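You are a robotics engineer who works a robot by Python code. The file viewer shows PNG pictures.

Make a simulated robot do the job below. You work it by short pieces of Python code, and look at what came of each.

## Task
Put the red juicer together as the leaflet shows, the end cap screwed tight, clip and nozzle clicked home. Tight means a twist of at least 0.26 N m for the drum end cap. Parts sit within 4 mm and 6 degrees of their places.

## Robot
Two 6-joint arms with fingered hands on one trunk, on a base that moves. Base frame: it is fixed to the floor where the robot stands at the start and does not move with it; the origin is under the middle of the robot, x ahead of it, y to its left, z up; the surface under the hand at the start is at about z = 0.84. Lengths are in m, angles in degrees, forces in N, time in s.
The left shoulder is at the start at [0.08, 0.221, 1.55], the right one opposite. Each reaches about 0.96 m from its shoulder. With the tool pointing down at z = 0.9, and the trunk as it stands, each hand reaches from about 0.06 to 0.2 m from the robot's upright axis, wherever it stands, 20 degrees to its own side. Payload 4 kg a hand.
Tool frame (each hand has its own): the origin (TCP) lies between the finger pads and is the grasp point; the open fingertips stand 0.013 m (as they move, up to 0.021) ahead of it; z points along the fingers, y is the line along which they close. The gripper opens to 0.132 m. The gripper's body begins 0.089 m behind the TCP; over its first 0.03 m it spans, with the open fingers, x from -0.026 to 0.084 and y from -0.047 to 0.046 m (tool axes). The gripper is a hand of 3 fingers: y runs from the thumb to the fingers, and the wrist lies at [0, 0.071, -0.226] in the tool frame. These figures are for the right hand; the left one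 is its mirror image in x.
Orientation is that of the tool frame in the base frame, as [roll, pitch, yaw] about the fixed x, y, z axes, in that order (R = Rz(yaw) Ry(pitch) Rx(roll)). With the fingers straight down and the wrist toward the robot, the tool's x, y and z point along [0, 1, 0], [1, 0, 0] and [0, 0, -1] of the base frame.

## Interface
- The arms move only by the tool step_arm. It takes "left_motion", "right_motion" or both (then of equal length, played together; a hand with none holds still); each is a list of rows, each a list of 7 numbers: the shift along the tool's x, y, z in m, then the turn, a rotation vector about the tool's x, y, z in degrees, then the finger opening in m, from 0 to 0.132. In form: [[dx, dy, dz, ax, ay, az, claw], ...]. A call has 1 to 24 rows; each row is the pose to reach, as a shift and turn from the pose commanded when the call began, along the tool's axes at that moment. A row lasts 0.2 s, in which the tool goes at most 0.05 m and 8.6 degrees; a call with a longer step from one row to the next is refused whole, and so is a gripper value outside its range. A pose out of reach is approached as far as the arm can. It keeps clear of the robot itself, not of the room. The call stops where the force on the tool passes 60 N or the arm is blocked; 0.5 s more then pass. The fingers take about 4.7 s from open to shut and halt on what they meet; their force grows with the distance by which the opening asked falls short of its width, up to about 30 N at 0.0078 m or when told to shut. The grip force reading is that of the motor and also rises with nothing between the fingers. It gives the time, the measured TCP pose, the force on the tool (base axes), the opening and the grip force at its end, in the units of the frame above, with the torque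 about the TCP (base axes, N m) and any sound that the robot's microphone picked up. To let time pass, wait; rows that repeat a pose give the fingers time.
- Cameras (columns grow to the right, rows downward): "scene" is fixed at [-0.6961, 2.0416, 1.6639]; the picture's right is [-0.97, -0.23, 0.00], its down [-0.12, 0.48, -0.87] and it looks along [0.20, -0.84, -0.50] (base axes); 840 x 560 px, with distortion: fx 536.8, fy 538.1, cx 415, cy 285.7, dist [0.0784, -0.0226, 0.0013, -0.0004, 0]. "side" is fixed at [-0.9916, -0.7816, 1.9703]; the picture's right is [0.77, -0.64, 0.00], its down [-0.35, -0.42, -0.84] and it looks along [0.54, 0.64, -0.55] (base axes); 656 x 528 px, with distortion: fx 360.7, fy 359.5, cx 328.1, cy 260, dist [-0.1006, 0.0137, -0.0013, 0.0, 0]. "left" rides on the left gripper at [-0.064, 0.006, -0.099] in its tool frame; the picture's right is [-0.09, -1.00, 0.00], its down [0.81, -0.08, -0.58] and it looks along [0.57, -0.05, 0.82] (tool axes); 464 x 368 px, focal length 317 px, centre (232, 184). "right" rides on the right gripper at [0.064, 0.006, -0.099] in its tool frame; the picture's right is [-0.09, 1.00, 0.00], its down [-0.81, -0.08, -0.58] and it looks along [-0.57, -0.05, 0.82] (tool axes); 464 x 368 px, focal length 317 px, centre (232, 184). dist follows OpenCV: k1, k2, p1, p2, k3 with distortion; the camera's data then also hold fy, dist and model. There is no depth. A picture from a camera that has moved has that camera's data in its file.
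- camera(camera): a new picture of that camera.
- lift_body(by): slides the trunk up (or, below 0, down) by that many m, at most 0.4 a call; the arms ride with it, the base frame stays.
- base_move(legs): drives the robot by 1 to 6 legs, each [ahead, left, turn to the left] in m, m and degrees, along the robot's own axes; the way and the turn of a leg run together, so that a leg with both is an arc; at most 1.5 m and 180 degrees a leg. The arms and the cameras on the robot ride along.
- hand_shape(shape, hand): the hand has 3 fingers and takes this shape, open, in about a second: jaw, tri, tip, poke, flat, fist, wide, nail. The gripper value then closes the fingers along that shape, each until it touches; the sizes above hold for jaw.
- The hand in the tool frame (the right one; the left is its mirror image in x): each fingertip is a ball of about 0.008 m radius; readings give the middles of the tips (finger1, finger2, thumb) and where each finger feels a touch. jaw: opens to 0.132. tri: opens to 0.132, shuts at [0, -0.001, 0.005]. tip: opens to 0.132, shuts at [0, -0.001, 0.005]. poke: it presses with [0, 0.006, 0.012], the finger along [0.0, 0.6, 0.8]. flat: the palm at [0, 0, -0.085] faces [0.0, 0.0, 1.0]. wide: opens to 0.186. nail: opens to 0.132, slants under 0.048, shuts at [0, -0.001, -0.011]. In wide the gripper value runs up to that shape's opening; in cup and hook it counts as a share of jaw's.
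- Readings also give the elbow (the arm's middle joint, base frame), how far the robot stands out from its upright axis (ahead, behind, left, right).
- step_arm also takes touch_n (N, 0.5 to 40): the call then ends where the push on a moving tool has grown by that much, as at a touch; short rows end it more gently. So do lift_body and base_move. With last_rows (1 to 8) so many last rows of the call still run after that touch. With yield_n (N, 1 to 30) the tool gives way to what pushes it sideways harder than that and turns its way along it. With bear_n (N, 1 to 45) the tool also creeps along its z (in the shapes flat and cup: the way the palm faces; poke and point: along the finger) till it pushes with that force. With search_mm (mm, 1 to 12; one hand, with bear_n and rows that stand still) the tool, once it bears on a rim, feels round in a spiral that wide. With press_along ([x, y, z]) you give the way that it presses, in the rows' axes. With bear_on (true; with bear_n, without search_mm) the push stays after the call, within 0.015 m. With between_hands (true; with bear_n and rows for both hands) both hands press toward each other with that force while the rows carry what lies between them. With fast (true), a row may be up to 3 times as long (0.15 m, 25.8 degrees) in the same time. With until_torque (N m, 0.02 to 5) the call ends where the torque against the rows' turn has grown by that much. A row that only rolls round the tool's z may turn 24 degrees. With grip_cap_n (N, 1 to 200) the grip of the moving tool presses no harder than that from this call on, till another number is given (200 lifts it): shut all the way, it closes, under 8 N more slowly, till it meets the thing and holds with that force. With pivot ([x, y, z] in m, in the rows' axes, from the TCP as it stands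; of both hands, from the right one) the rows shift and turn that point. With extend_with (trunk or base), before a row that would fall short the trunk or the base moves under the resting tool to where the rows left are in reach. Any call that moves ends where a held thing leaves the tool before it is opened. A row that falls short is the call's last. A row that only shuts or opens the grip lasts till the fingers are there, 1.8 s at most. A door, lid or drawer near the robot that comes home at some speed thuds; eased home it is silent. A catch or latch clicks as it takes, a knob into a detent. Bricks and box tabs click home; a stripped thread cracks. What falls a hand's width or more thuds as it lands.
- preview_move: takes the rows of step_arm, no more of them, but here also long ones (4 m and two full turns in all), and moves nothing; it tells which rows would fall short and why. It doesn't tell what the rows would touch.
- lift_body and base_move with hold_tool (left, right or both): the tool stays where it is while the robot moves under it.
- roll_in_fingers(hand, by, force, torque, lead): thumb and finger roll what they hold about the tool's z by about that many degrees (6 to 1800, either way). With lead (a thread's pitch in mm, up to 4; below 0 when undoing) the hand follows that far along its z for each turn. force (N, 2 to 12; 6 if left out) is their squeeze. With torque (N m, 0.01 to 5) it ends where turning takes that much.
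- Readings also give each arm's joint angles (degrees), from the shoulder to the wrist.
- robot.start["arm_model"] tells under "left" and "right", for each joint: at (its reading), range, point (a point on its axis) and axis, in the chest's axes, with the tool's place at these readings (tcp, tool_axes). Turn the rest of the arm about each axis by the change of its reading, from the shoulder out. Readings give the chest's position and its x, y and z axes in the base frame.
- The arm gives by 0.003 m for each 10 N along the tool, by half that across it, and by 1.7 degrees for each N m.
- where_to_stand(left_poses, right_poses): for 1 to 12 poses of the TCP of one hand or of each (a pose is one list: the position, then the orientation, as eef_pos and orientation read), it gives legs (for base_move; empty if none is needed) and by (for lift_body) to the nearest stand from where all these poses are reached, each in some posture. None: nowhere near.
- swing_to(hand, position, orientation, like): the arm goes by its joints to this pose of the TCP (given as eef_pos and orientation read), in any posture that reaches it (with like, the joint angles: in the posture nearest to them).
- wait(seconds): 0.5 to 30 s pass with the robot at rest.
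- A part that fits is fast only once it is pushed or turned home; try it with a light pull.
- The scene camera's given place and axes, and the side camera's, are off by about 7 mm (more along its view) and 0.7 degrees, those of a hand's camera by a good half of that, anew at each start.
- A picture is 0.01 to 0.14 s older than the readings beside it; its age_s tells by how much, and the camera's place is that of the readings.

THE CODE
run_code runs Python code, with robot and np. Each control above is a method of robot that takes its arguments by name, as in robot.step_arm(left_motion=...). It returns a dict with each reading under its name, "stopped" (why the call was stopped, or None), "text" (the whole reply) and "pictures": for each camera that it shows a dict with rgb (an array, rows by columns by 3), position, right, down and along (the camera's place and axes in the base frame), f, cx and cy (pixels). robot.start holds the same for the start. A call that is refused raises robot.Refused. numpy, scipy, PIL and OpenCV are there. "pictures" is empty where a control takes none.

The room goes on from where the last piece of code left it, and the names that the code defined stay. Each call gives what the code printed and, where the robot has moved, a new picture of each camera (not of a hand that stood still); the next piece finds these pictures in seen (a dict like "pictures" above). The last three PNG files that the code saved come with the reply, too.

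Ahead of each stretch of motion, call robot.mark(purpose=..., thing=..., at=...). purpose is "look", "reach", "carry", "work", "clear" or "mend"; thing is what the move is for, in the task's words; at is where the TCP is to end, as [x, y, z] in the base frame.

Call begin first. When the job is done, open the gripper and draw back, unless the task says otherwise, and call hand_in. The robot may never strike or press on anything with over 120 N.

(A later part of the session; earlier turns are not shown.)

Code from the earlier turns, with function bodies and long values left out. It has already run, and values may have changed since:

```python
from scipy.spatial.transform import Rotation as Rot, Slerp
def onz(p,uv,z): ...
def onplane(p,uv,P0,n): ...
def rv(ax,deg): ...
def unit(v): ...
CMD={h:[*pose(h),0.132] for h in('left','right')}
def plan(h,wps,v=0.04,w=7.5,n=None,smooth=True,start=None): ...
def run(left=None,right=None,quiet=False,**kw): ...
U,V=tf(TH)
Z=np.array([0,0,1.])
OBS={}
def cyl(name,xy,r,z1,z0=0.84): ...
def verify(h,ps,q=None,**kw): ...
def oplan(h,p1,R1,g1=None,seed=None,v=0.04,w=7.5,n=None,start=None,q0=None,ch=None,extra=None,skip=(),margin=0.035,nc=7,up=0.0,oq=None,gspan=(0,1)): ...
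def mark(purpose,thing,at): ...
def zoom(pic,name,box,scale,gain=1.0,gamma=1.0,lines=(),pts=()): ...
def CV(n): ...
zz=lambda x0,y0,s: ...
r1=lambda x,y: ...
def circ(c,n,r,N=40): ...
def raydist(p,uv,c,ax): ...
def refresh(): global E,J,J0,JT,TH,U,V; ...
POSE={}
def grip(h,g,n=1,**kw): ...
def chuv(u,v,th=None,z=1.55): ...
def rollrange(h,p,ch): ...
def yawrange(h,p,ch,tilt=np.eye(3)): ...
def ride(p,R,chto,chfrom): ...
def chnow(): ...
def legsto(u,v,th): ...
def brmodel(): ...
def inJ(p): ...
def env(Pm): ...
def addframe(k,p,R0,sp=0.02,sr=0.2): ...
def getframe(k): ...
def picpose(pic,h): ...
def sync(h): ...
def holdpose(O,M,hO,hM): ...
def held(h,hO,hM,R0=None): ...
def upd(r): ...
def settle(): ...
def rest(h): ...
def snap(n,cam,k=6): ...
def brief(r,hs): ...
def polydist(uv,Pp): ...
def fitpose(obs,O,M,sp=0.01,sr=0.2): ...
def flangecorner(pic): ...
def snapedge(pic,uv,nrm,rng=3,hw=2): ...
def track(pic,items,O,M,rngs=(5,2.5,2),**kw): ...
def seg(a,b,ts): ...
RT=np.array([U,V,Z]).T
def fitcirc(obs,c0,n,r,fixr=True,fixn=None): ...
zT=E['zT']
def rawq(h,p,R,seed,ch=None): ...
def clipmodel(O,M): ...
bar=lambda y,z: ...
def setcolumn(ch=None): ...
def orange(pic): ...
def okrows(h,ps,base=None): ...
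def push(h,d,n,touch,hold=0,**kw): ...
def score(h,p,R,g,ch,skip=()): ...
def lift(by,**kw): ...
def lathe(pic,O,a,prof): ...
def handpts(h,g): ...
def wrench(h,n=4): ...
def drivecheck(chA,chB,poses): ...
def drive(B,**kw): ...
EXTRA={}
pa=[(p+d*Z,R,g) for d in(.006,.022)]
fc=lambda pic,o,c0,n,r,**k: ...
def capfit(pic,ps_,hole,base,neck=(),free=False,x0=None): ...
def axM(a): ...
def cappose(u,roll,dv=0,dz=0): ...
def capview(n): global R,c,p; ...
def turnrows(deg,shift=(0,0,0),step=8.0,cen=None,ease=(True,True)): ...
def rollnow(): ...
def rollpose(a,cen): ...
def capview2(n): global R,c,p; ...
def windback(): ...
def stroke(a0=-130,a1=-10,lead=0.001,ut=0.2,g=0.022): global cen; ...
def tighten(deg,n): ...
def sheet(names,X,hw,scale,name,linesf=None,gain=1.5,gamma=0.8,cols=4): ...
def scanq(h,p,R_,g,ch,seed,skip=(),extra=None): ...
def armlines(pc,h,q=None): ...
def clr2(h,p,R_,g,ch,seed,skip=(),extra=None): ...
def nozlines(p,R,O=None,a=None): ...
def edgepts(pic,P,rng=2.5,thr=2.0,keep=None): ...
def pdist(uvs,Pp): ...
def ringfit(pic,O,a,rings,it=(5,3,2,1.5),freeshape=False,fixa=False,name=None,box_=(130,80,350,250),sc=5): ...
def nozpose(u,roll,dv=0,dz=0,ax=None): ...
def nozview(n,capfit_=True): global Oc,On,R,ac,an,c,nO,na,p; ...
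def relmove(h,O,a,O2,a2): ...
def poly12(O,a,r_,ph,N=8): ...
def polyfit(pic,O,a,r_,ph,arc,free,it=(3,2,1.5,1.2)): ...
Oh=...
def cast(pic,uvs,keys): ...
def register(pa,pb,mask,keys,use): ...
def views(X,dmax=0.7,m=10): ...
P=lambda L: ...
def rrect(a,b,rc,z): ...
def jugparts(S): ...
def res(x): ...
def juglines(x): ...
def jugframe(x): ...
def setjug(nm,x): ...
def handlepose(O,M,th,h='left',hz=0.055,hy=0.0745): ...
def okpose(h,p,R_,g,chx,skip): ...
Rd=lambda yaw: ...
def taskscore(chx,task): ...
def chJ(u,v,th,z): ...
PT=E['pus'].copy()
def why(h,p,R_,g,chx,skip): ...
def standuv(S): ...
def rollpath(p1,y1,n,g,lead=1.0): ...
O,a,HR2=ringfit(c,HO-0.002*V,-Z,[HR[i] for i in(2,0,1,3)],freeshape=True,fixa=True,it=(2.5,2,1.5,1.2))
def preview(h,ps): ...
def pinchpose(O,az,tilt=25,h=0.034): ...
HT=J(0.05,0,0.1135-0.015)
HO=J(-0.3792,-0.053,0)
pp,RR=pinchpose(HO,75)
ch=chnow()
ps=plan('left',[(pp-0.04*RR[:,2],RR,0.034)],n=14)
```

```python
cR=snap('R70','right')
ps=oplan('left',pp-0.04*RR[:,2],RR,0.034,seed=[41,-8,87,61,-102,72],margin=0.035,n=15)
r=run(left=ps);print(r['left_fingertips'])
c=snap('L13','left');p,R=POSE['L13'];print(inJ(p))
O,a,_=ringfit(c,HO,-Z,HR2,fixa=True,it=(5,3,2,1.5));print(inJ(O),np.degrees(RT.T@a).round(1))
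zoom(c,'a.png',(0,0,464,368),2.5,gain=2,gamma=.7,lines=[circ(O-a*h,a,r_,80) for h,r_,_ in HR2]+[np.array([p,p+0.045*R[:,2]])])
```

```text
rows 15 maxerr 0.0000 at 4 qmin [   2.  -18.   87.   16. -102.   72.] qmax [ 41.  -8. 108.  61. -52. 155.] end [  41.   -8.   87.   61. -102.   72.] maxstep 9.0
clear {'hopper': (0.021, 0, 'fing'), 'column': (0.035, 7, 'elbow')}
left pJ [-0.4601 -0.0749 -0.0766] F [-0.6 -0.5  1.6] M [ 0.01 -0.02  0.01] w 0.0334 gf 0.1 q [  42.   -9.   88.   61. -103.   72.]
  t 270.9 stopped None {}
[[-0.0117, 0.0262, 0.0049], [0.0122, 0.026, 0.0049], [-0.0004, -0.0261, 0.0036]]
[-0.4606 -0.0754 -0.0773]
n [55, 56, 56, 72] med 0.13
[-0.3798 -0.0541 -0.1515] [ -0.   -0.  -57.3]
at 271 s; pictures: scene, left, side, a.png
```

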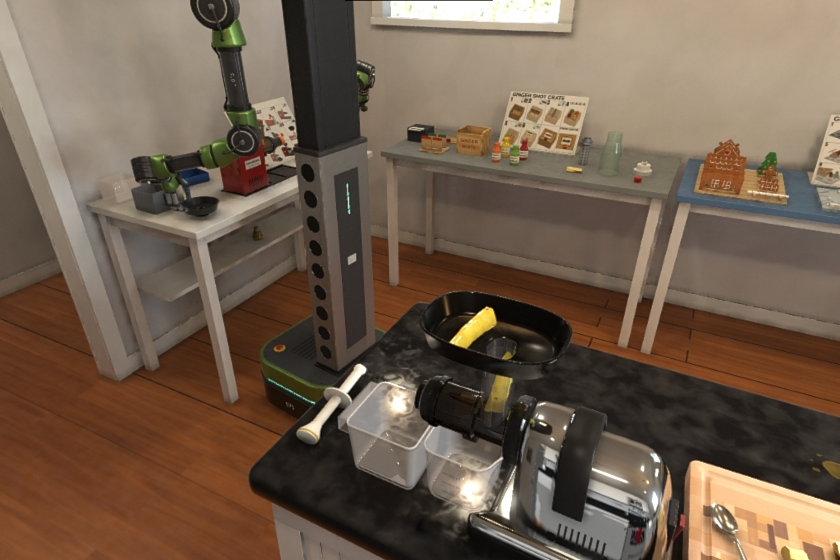

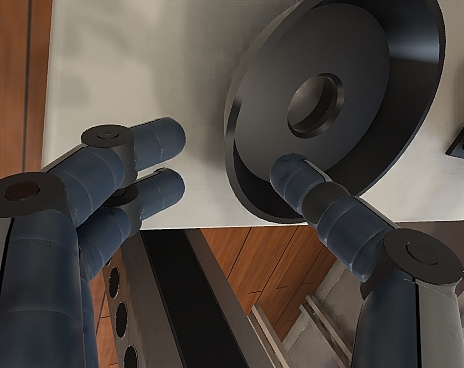

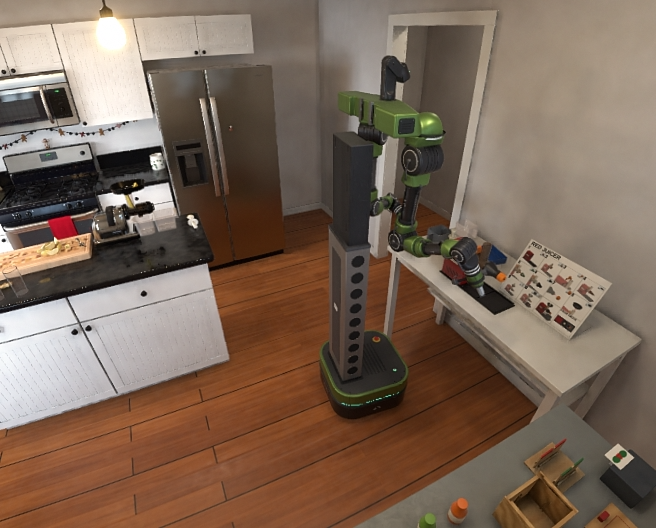

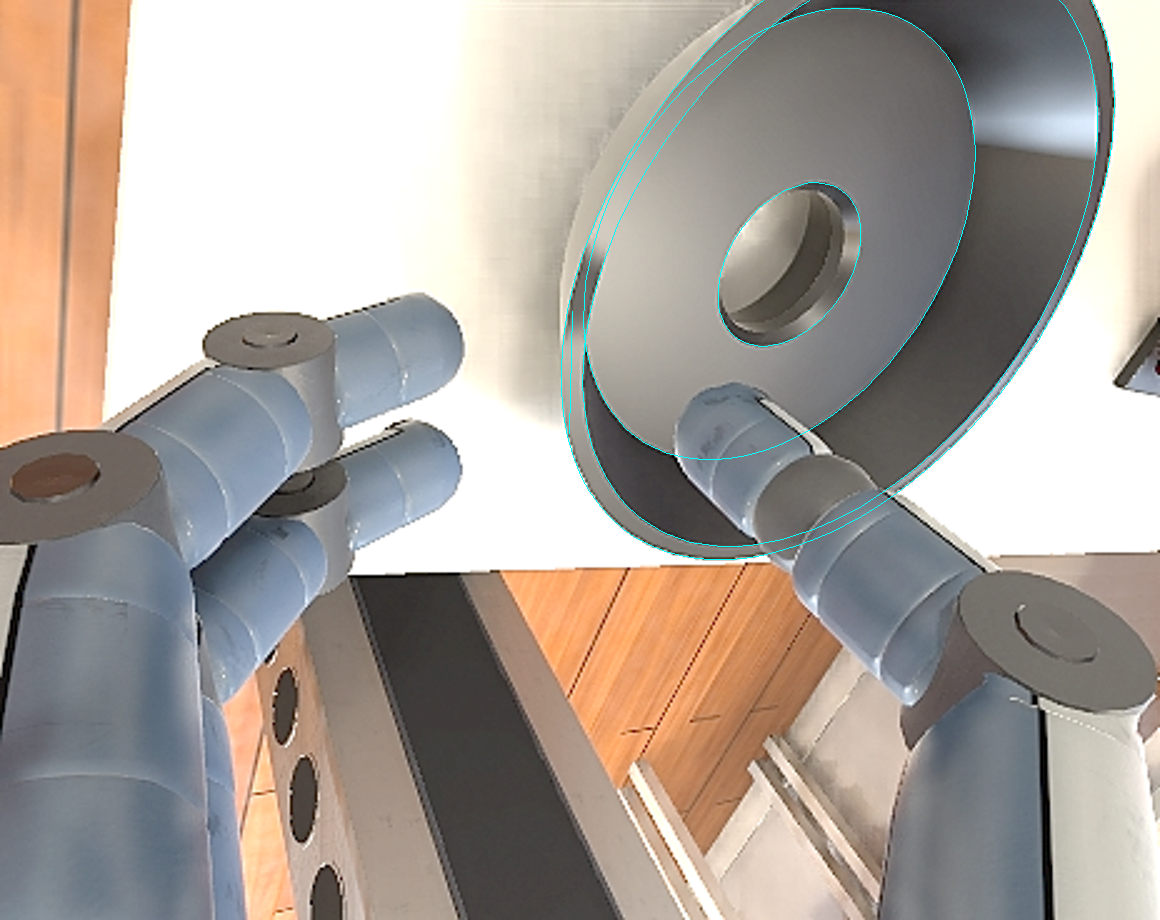

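```python
off=CMD['left'][0]-p;print(RT.T@off)
pp,RR=pinchpose(O,75,25,0.033)
ps=plan('left',[(pp+off,RR,0.016)],n=5)
r=run(left=ps)
r=grip('left',0.0,3)
def hopview(n,O0=None,a0=None,it=(6,4,2,1.5)):
    global c,p,R,pO,pa,Oh,ah
    c=snap(n,'left');p,R=POSE[n]
    Oh,ah,_=ringfit(c,p+R@pO if O0 is None else O0,R@pa if a0 is None else a0,HR2,it=it);pO=R.T@(Oh-p);pa=R.T@ah
    print('TCP',inJ(p),'hopper',inJ(Oh),np.degrees(RT.T@ah).round(1),'in hand',pO.round(4),np.degrees(pa).round(1))
    zoom(c,'a.png',(0,0,464,368),2.5,gain=2,gamma=.7,lines=[circ(Oh-ah*h,ah,r_,80) for h,r_,_ in HR2])
hopview('L14',O,-Z)
```

```text
[ 0.0007  0.0007 -0.0002]
left pJ [-0.4421 -0.0699 -0.114 ] F [-0.3 -0.8  0.1] M [ 0.01 -0.01 -0.01] w 0.0163 gf 0.0 q [ 39.  -8.  81.  61. -97.  68.]
  t 272.6 stopped None {}
left pJ [-0.4419 -0.07   -0.1143] F [-0.   0.   0.1] M [ 0.02  0.06 -0.02] w 0.001 gf 30.0 q [ 39.  -8.  81.  61. -97.  68.]
  t 274.1 stopped None {'left_touch': [[-0.0113, 0.0021, 0.005], [0.0099, 0.0027, 0.004], [-0.0003, -0.0017, 0.0034]]}
[[-0.0126, 0.0067, 0.0032], [0.0119, 0.0071, 0.004], [0.0006, -0.0071, 0.0031]]
n [49, 39, 42, 72] med 0.15
TCP [-0.4444 -0.0711 -0.1152] hopper [-0.3812 -0.0542 -0.1507] [  0.3   0.1 -57.3] in hand [ 0.0003 -0.0444  0.0597] [ 0.  23.8 52.1]
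at 274 s; pictures: scene, left, side, a.png
```

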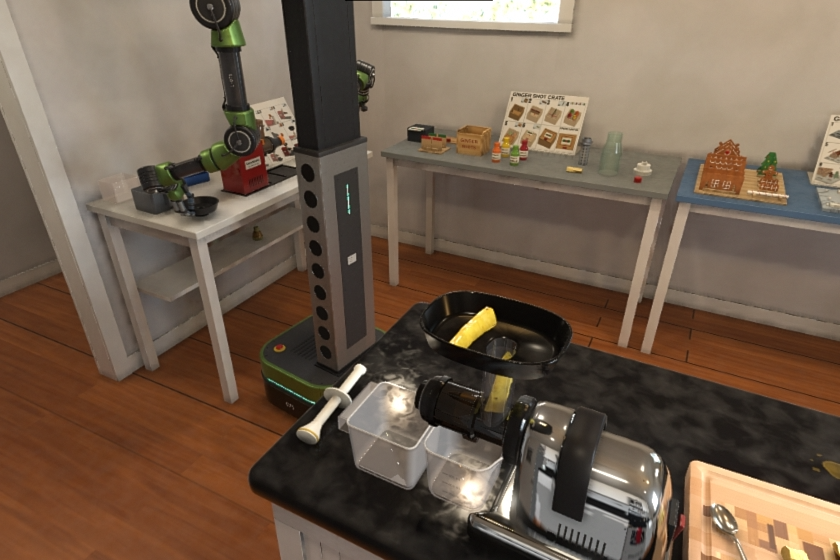

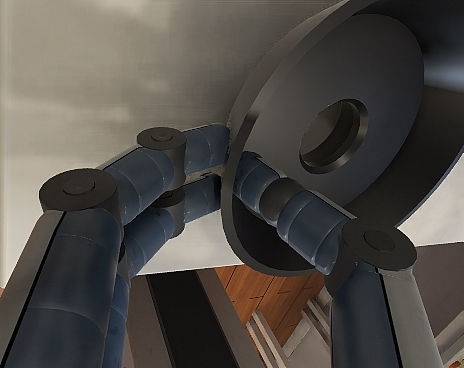

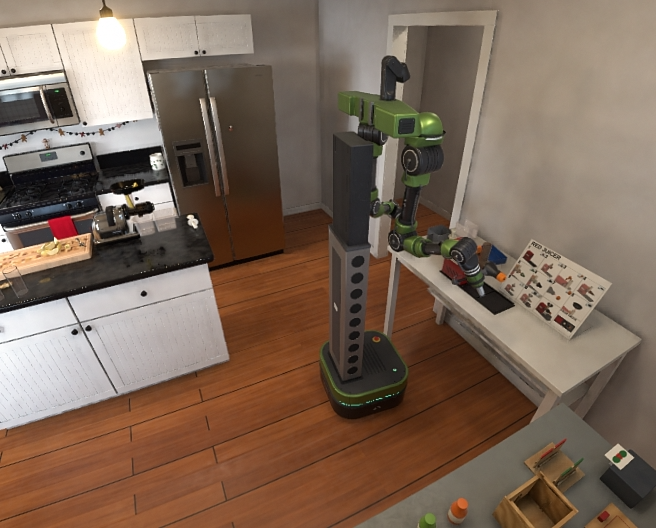

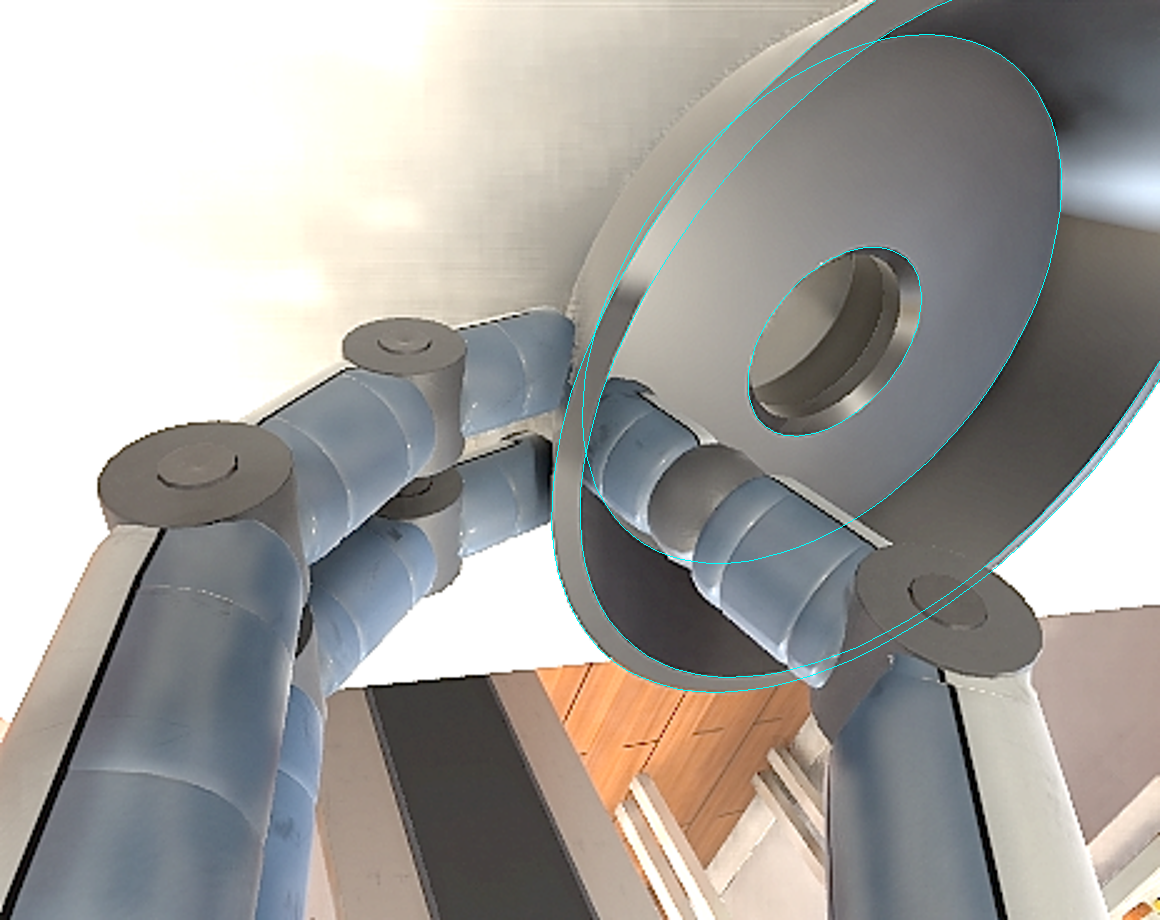

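```python
mark('carry','hopper',pinchpose(HT,82)[0])
p0,R0,g0=CMD['left']
r=run(left=[(p0+d*Z,R0,0.0) for d in(0.004,0.014,0.03)])
hopview('L15',it=(12,8,5,3,2,1.5))
```

```text
left pJ [-0.4437 -0.072  -0.0854] F [-0.3 -0.3  0.2] M [-0.01  0.06 -0.02] w 0.001 gf 30.4 q [  39.  -10.   88.   62. -100.   72.]
  t 275.2 stopped None {'left_touch': [[-0.0114, 0.002, 0.0054], [0.0097, 0.0016, 0.005], [0.0003, -0.0009, 0.0036]]}
n [52, 40, 43, 72] med 0.15
TCP [-0.4425 -0.0717 -0.085 ] hopper [-0.3793 -0.0548 -0.1206] [  0.3   0.1 -57.3] in hand [ 0.0003 -0.0444  0.0597] [ 0.  23.8 52.1]
at 275 s; pictures: scene, left, side, a.png
```

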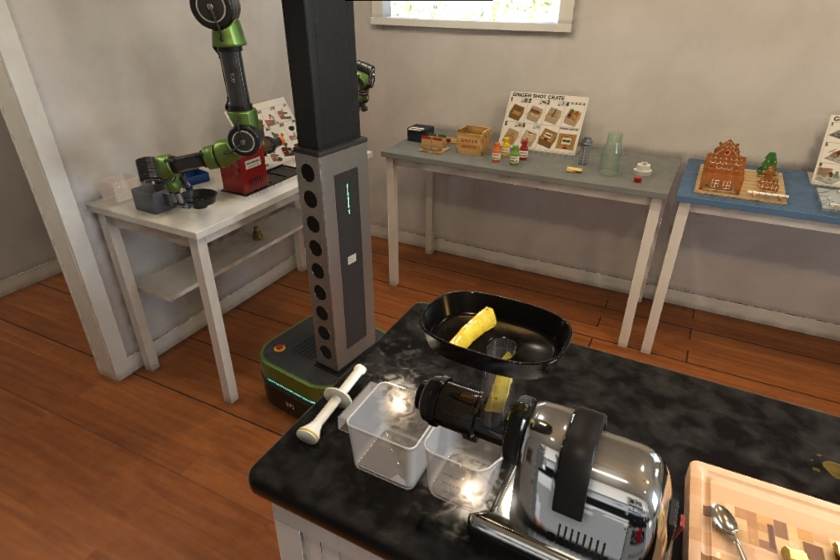

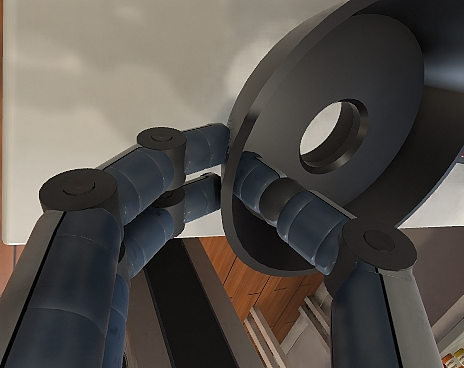

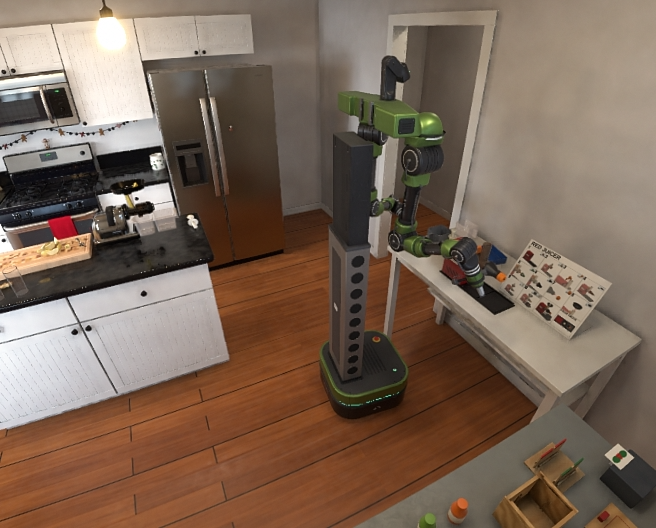

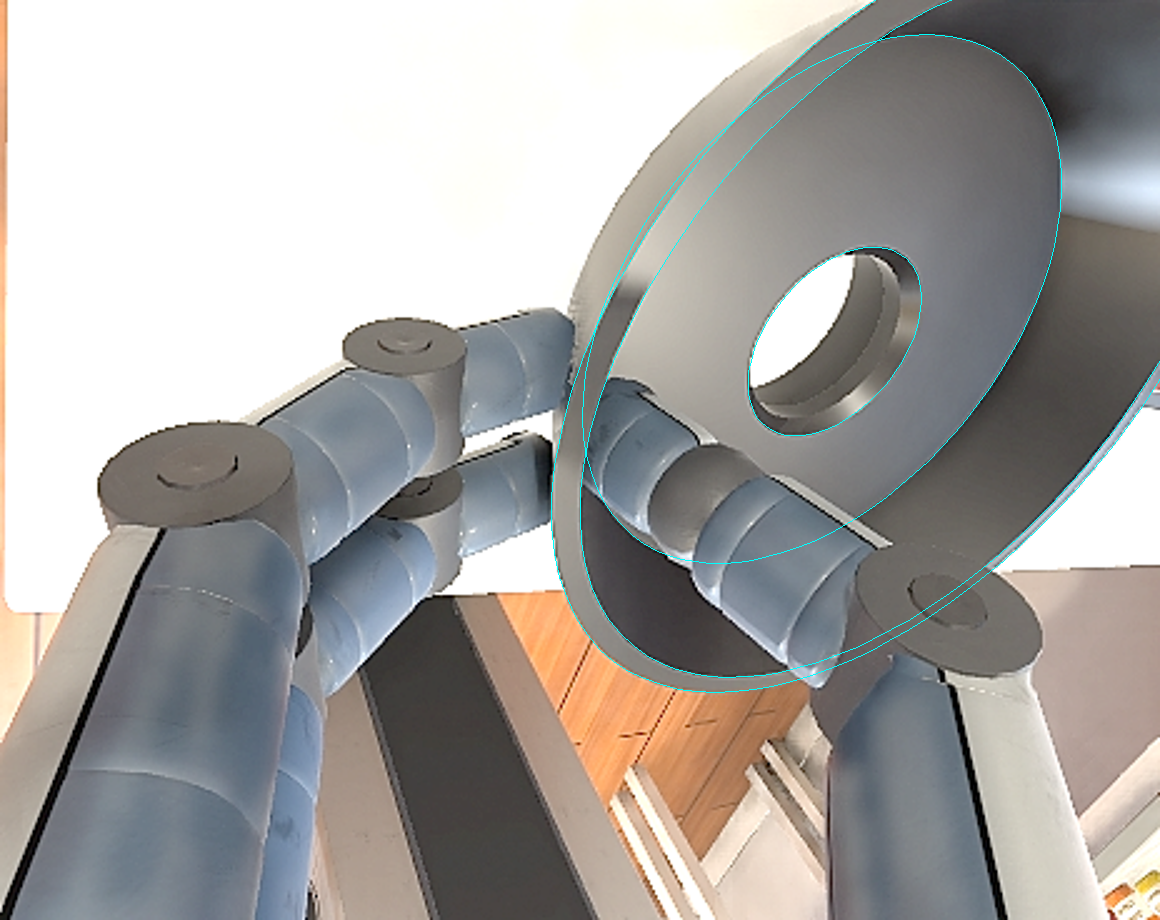

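```python
OBS.pop('hopper',None)
e1=unit(np.cross(pa,[1,0,0]));e2=np.cross(pa,e1)
HH=np.array([np.r_[pO-pa*0.033+0.06*(np.cos(t)*e1+np.sin(t)*e2),0.017] for t in np.arange(12)*np.pi/6]+[np.r_[pO-pa*0.008+0.019*(np.cos(t)*e1+np.sin(t)*e2),0.009] for t in np.arange(6)*np.pi/3]);EXTRA['left']=HH
p0,R0,g0=CMD['left'];Rp=rv(Z,-7)@Rot.from_rotvec(np.cross(ah,-Z)).as_matrix()@R0
hp=lambda X:(X-Rp@pO,Rp,0.0)
ps=plan('left',[hp(J(-0.345,-0.04,0.0)),hp(J(-0.22,-0.015,0.105)),hp(J(-0.05,0,0.148)),hp(J(0.03,0,0.142)),hp(J(0.05,0,0.128))]);Q=verify('left',ps,extra=HH)
```

```text
rows 16 maxerr 0.0000 at 6 qmin [ -30.   -9.   90.   43. -106.   75.] qmax [ 37.  12. 121.  67. -68. 138.] end [-30.  12. 105.  43. -68. 138.] maxstep 6.0
clear {'table': (0.049, 0, 'held'), 'chute': (0.013, 15, 'held'), 'jughandle': (0.04, 0, 'held')}
at 275 s; pictures: none, as the robot has not moved
```

```python
r=run(left=ps)
hopview('L16');CT=J(0.05,0,0.1135)
def hopzoom():
    zoom(c,'a.png',(120,0,400,200),4.5,gain=2,gamma=.7,lines=[circ(Oh-ah*h,ah,r_,80) for h,r_,_ in HR2[3:]]+lathe(c,CT,-Z,[(0,.0213),(.08,.0213)]))
    zoom(cR,'b.png',(364,60,464,200),8,gain=2.5,gamma=.7,lines=[circ(Oh-ah*h,ah,r_,80) for h,r_ in((0,.026),(.046,.0723))]+[circ(CT,Z,.0213)])
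cR=snap('R71','right');hopzoom()
```

```text
left pJ [-0.015  -0.007   0.1638] F [ 0.3  0.8 -0.6] M [-0.03  0.02 -0.02] w 0.0011 gf 29.9 q [-30.  12. 106.  43. -68. 139.]
  t 279.4 stopped None {'left_touch': [[-0.0104, 0.0017, 0.004], [0.0098, 0.0025, 0.0041], [0.0, -0.0009, 0.0038]]}
n [48, 38, 40, 71] med 0.14
TCP [-0.015  -0.0073  0.1645] hopper [0.0496 0.0014 0.1289] [  0.2  -0.2 -57.3] in hand [ 0.0002 -0.0445  0.0595] [ 0.1 23.7 52.2]
at 279 s; pictures: scene, left, side, a.png, b.png
```

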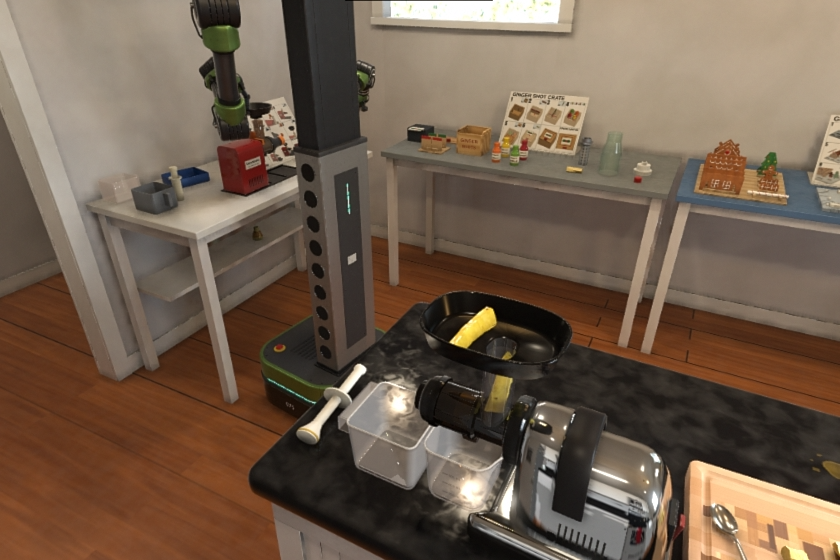

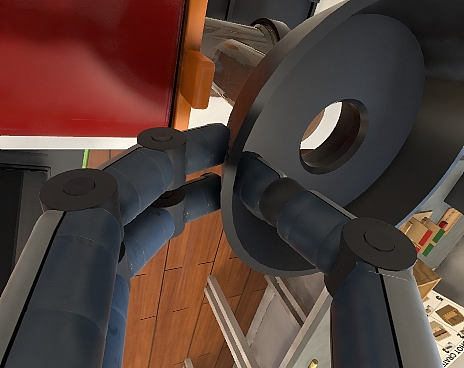

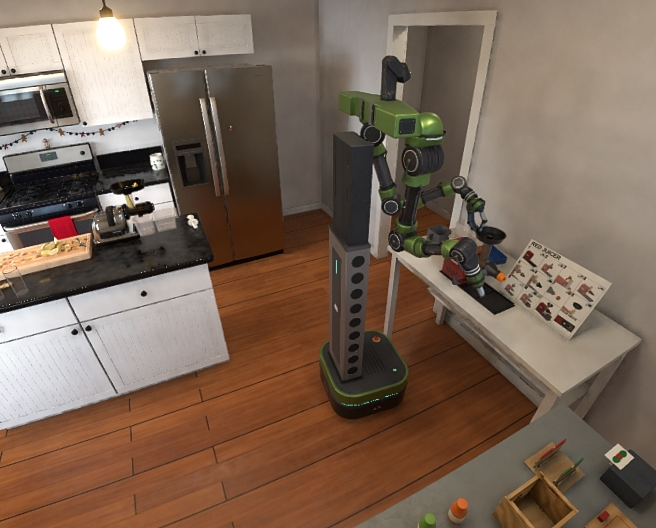

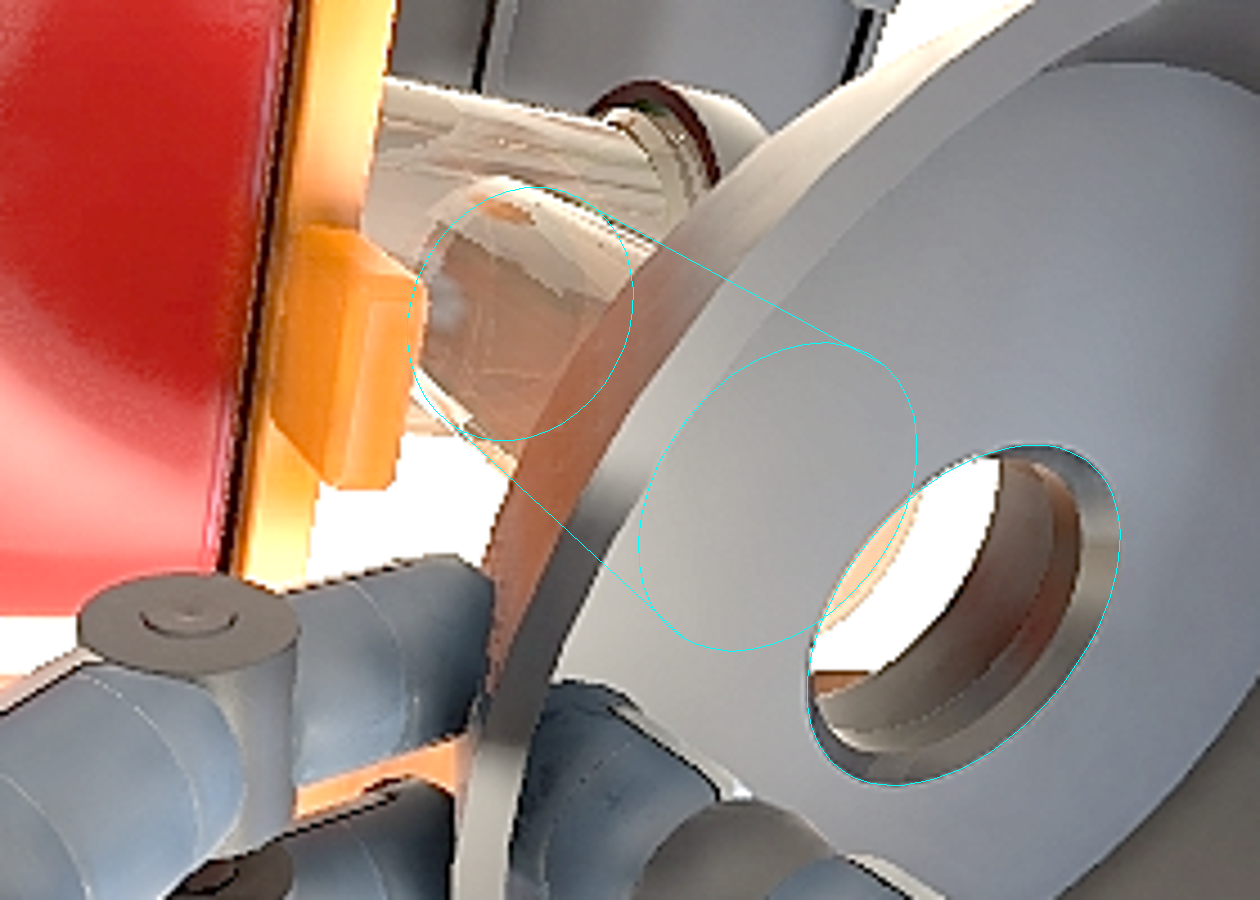

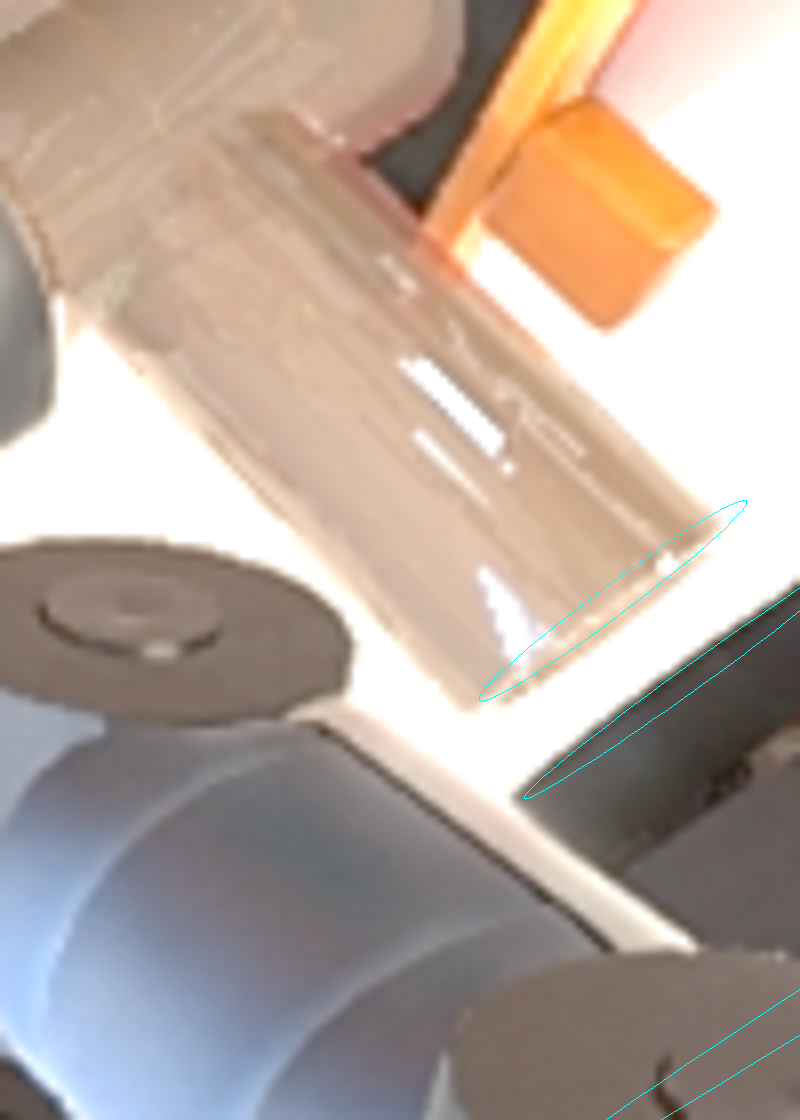

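```python
f=zz(120,0,4.5)
print('sil',[raydist(c,f(*x),CT,-Z) for x in((560,190),(655,240),(470,440),(510,475))])
for z in(.1135,.115): print('far rim',[np.linalg.norm((onz(c,f(*x),J0[2]+z)-CT)[:2]).round(4) for x in((922,497),(885,570),(830,630))],inJ(c['position']))
print('sleeve in',[np.linalg.norm((onplane(c,f(*x),Oh,ah)-Oh)).round(4) for x in((999,470),(975,560),(930,625),(880,668))])
f=zz(364,60,8)
print('R chute',[raydist(cR,f(*x),CT,-Z) for x in((465,706),(300,540),(722,520),(560,365))])
print('R sleeve',[raydist(cR,f(*x),CT,-Z) for x in((513,798),)],inJ(cR['position']))
```

```text
sil [(0.0209, 0.0874), (0.0211, 0.0546), (-0.0209, 0.0681), (-0.0207, 0.0524)]
far rim [np.float64(0.0235), np.float64(0.0234), np.float64(0.024)] [-0.0719  0.0536  0.2566]
far rim [np.float64(0.0221), np.float64(0.0218), np.float64(0.0225)] [-0.0719  0.0536  0.2566]
sleeve in [np.float64(0.0219), np.float64(0.0213), np.float64(0.021), np.float64(0.021)]
R chute [(-0.0232, 0.0006), (-0.0235, 0.0362), (0.0175, -0.0001), (0.0177, 0.032)]
R sleeve [(-0.0273, -0.0145)] [ 0.2639 -0.3996  0.1608]
at 279 s; pictures: none, as the robot has not moved
```

```python
p0,R0,g0=CMD['left'];d=RT@np.array([0.0023,-0.0021,0])
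ps=[(p0+d*min(1,(i+1)/2)-Z*s,R0,0.0) for i,s in enumerate([.004,.008,.011,.0135,.016,.0185,.021,.0235,.026,.028,.030,.032,.034])]
r=run(left=ps,touch_n=2.5)
hopview('L17');cR=snap('R72','right');hopzoom()
```

```text
left pJ [-0.0143 -0.0098  0.1355] F [-0.9 -0.6 -1. ] M [0.03 0.03 0.  ] w 0.001 gf 29.5 q [-31.  10. 104.  44. -65. 135.]
  t 282.7 stopped stopped in row 13 (left hand): the force on the tool changed by as much as was asked; the commanded pose now lies on the row's line, as far along as the tool got {'left_touch': [[-0.0107, 0.0029, 0.0037], [0.0106, 0.0021, 0.0037], [-0.0003, -0.0012, 0.0035]]}
n [19, 24, 28, 30] med 0.35
TCP [-0.0151 -0.0098  0.1344] hopper [ 0.0506 -0.0023  0.0997] [  2.1  -0.  -57.3] in hand [ 0.0017 -0.0457  0.0591] [ 0.2 22.  52.9]
at 283 s; pictures: scene, left, side, a.png, b.png
```

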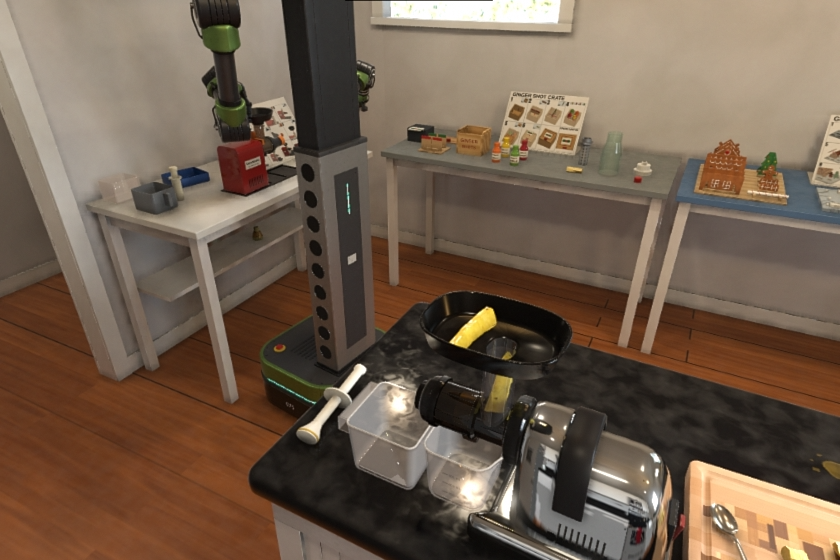

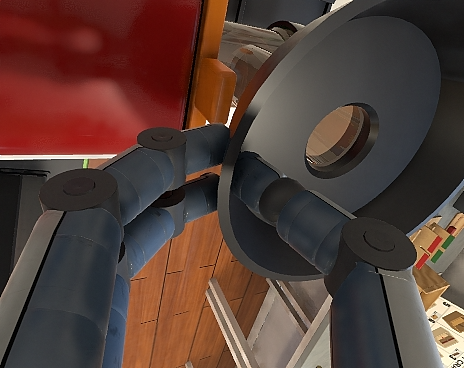

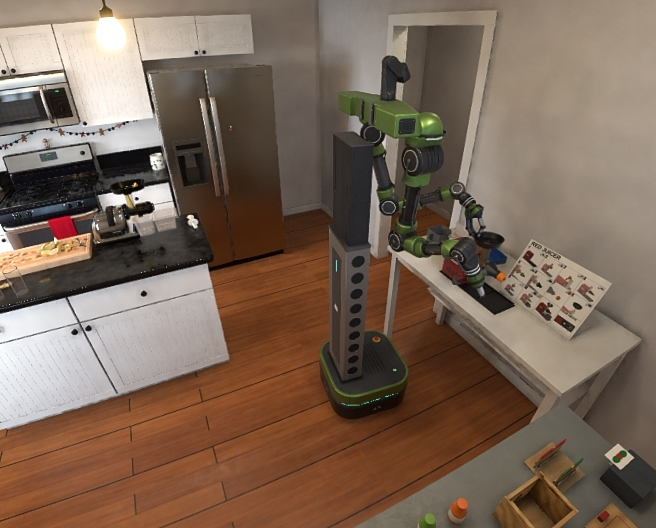

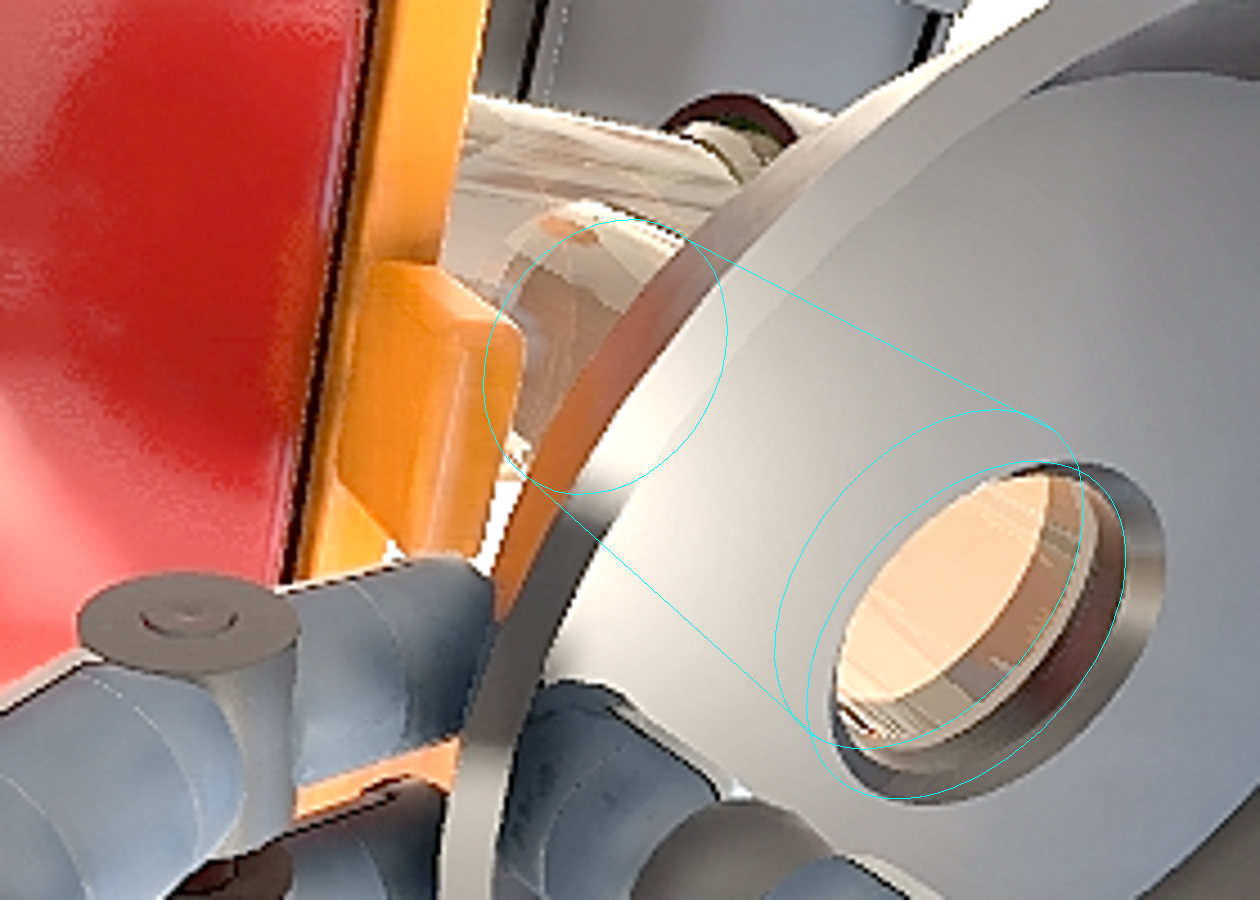

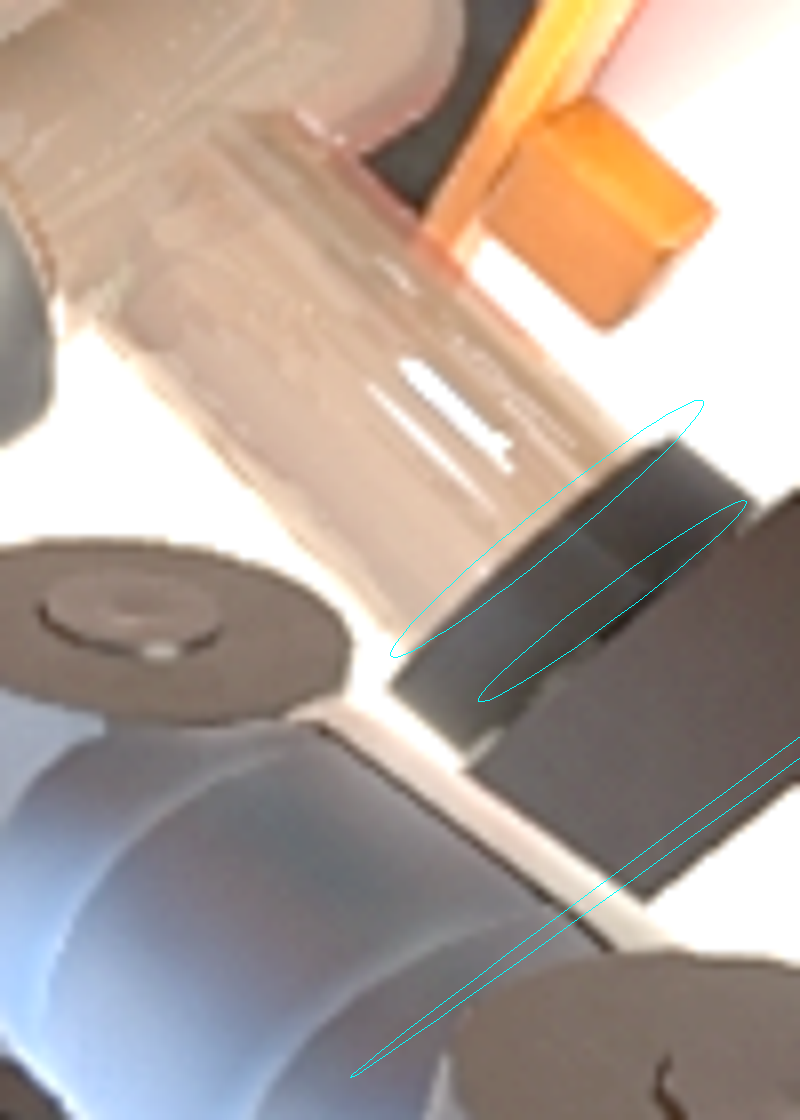

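```python
pO0=np.array([0.0002,-0.0445,0.0595]);pa0=unit(np.radians([0.1,23.7,52.2]));piv=np.array([0,0,0.004]);Qx=rv([1,0,0],3.5)
hopview('L17',p+R@(piv+Qx@(pO0-piv)),R@Qx@pa0,it=(8,6,4,2,1.5))
c6=CV('L16');p6,R6=POSE['L16'];f=zz(120,0,4.5)
for h in(.010,.012,.014,.016): print(h,[np.linalg.norm((onplane(c6,f(*x),p6+R6@(pO0-pa0*h),R6@pa0)-(p6+R6@(pO0-pa0*h)))).round(4) for x in((1052,510),(1020,610),(950,690),(880,730))])
f=zz(364,60,8);print([raydist(cR,f(*x),CT,-Z) for x in((388,686),(674,437),(466,770),(640,905))])
```

```text
n [49, 38, 39, 70] med 0.13
TCP [-0.0151 -0.0098  0.1344] hopper [ 0.0517 -0.0005  0.1039] [  4.5   0.7 -57.1] in hand [ 0.0001 -0.0486  0.0559] [-0.2 19.6 53.8]
0.01 [np.float64(0.0216), np.float64(0.0216), np.float64(0.0213), np.float64(0.0214)]
0.012 [np.float64(0.0199), np.float64(0.0191), np.float64(0.0189), np.float64(0.0197)]
0.014 [np.float64(0.0184), np.float64(0.0166), np.float64(0.0165), np.float64(0.0182)]
0.016 [np.float64(0.017), np.float64(0.0141), np.float64(0.0142), np.float64(0.0168)]
[(-0.0288, 0.01), (0.021, 0.0134), (-0.0291, -0.0071), (-0.0249, -0.0373)]
at 283 s; pictures: a.png
```

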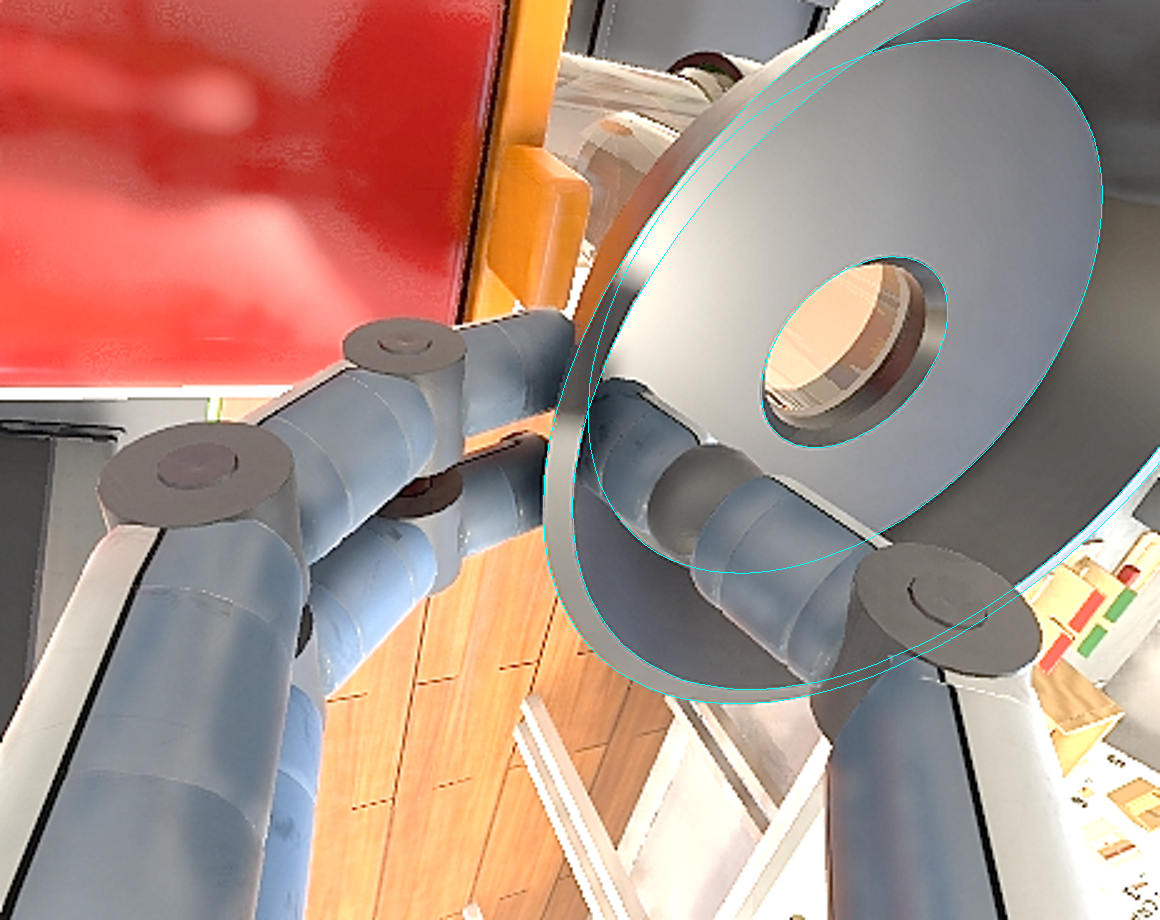

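```python
p0,R0,g0=CMD['left']
mark('clear','hopper',p0-0.045*R0[:,2])
r=run(left=[(p0+0.001*Z,R0,0.018)]*2)
r=run(left=plan('left',[(p0-0.045*R0[:,2],R0,0.03)],n=4))
EXTRA['left']=None
hopview('L18',J(0.051,-0.001,0.102),-Z,it=(8,6,4,2,1.5));cR=snap('R73','right')
zoom(cR,'b.png',(364,60,464,200),8,gain=2.5,gamma=.7)
```

```text
left pJ [-0.0125 -0.0099  0.1353] F [-0.5 -0.6  1.5] M [-0.03  0.    0.02] w 0.0179 gf 0.1 q [-31.  10. 104.  44. -65. 135.]
  t 284.0 stopped None {}
left pJ [-0.0314 -0.0139  0.1751] F [ 0.4 -0.3 -0.2] M [0. 0. 0.] w 0.0302 gf 0.2 q [-29.  10. 110.  43. -71. 139.]
  t 285.3 stopped None {}
n [55, 53, 57, 69] med 0.13
TCP [-0.033  -0.0132  0.1739] hopper [ 0.0499 -0.0015  0.1015] [ -0.9  -0.  -57.3] in hand [-0.0002 -0.0458  0.1008] [-0.2 24.8 51.7]
at 285 s; pictures: scene, left, side, a.png, b.png
```

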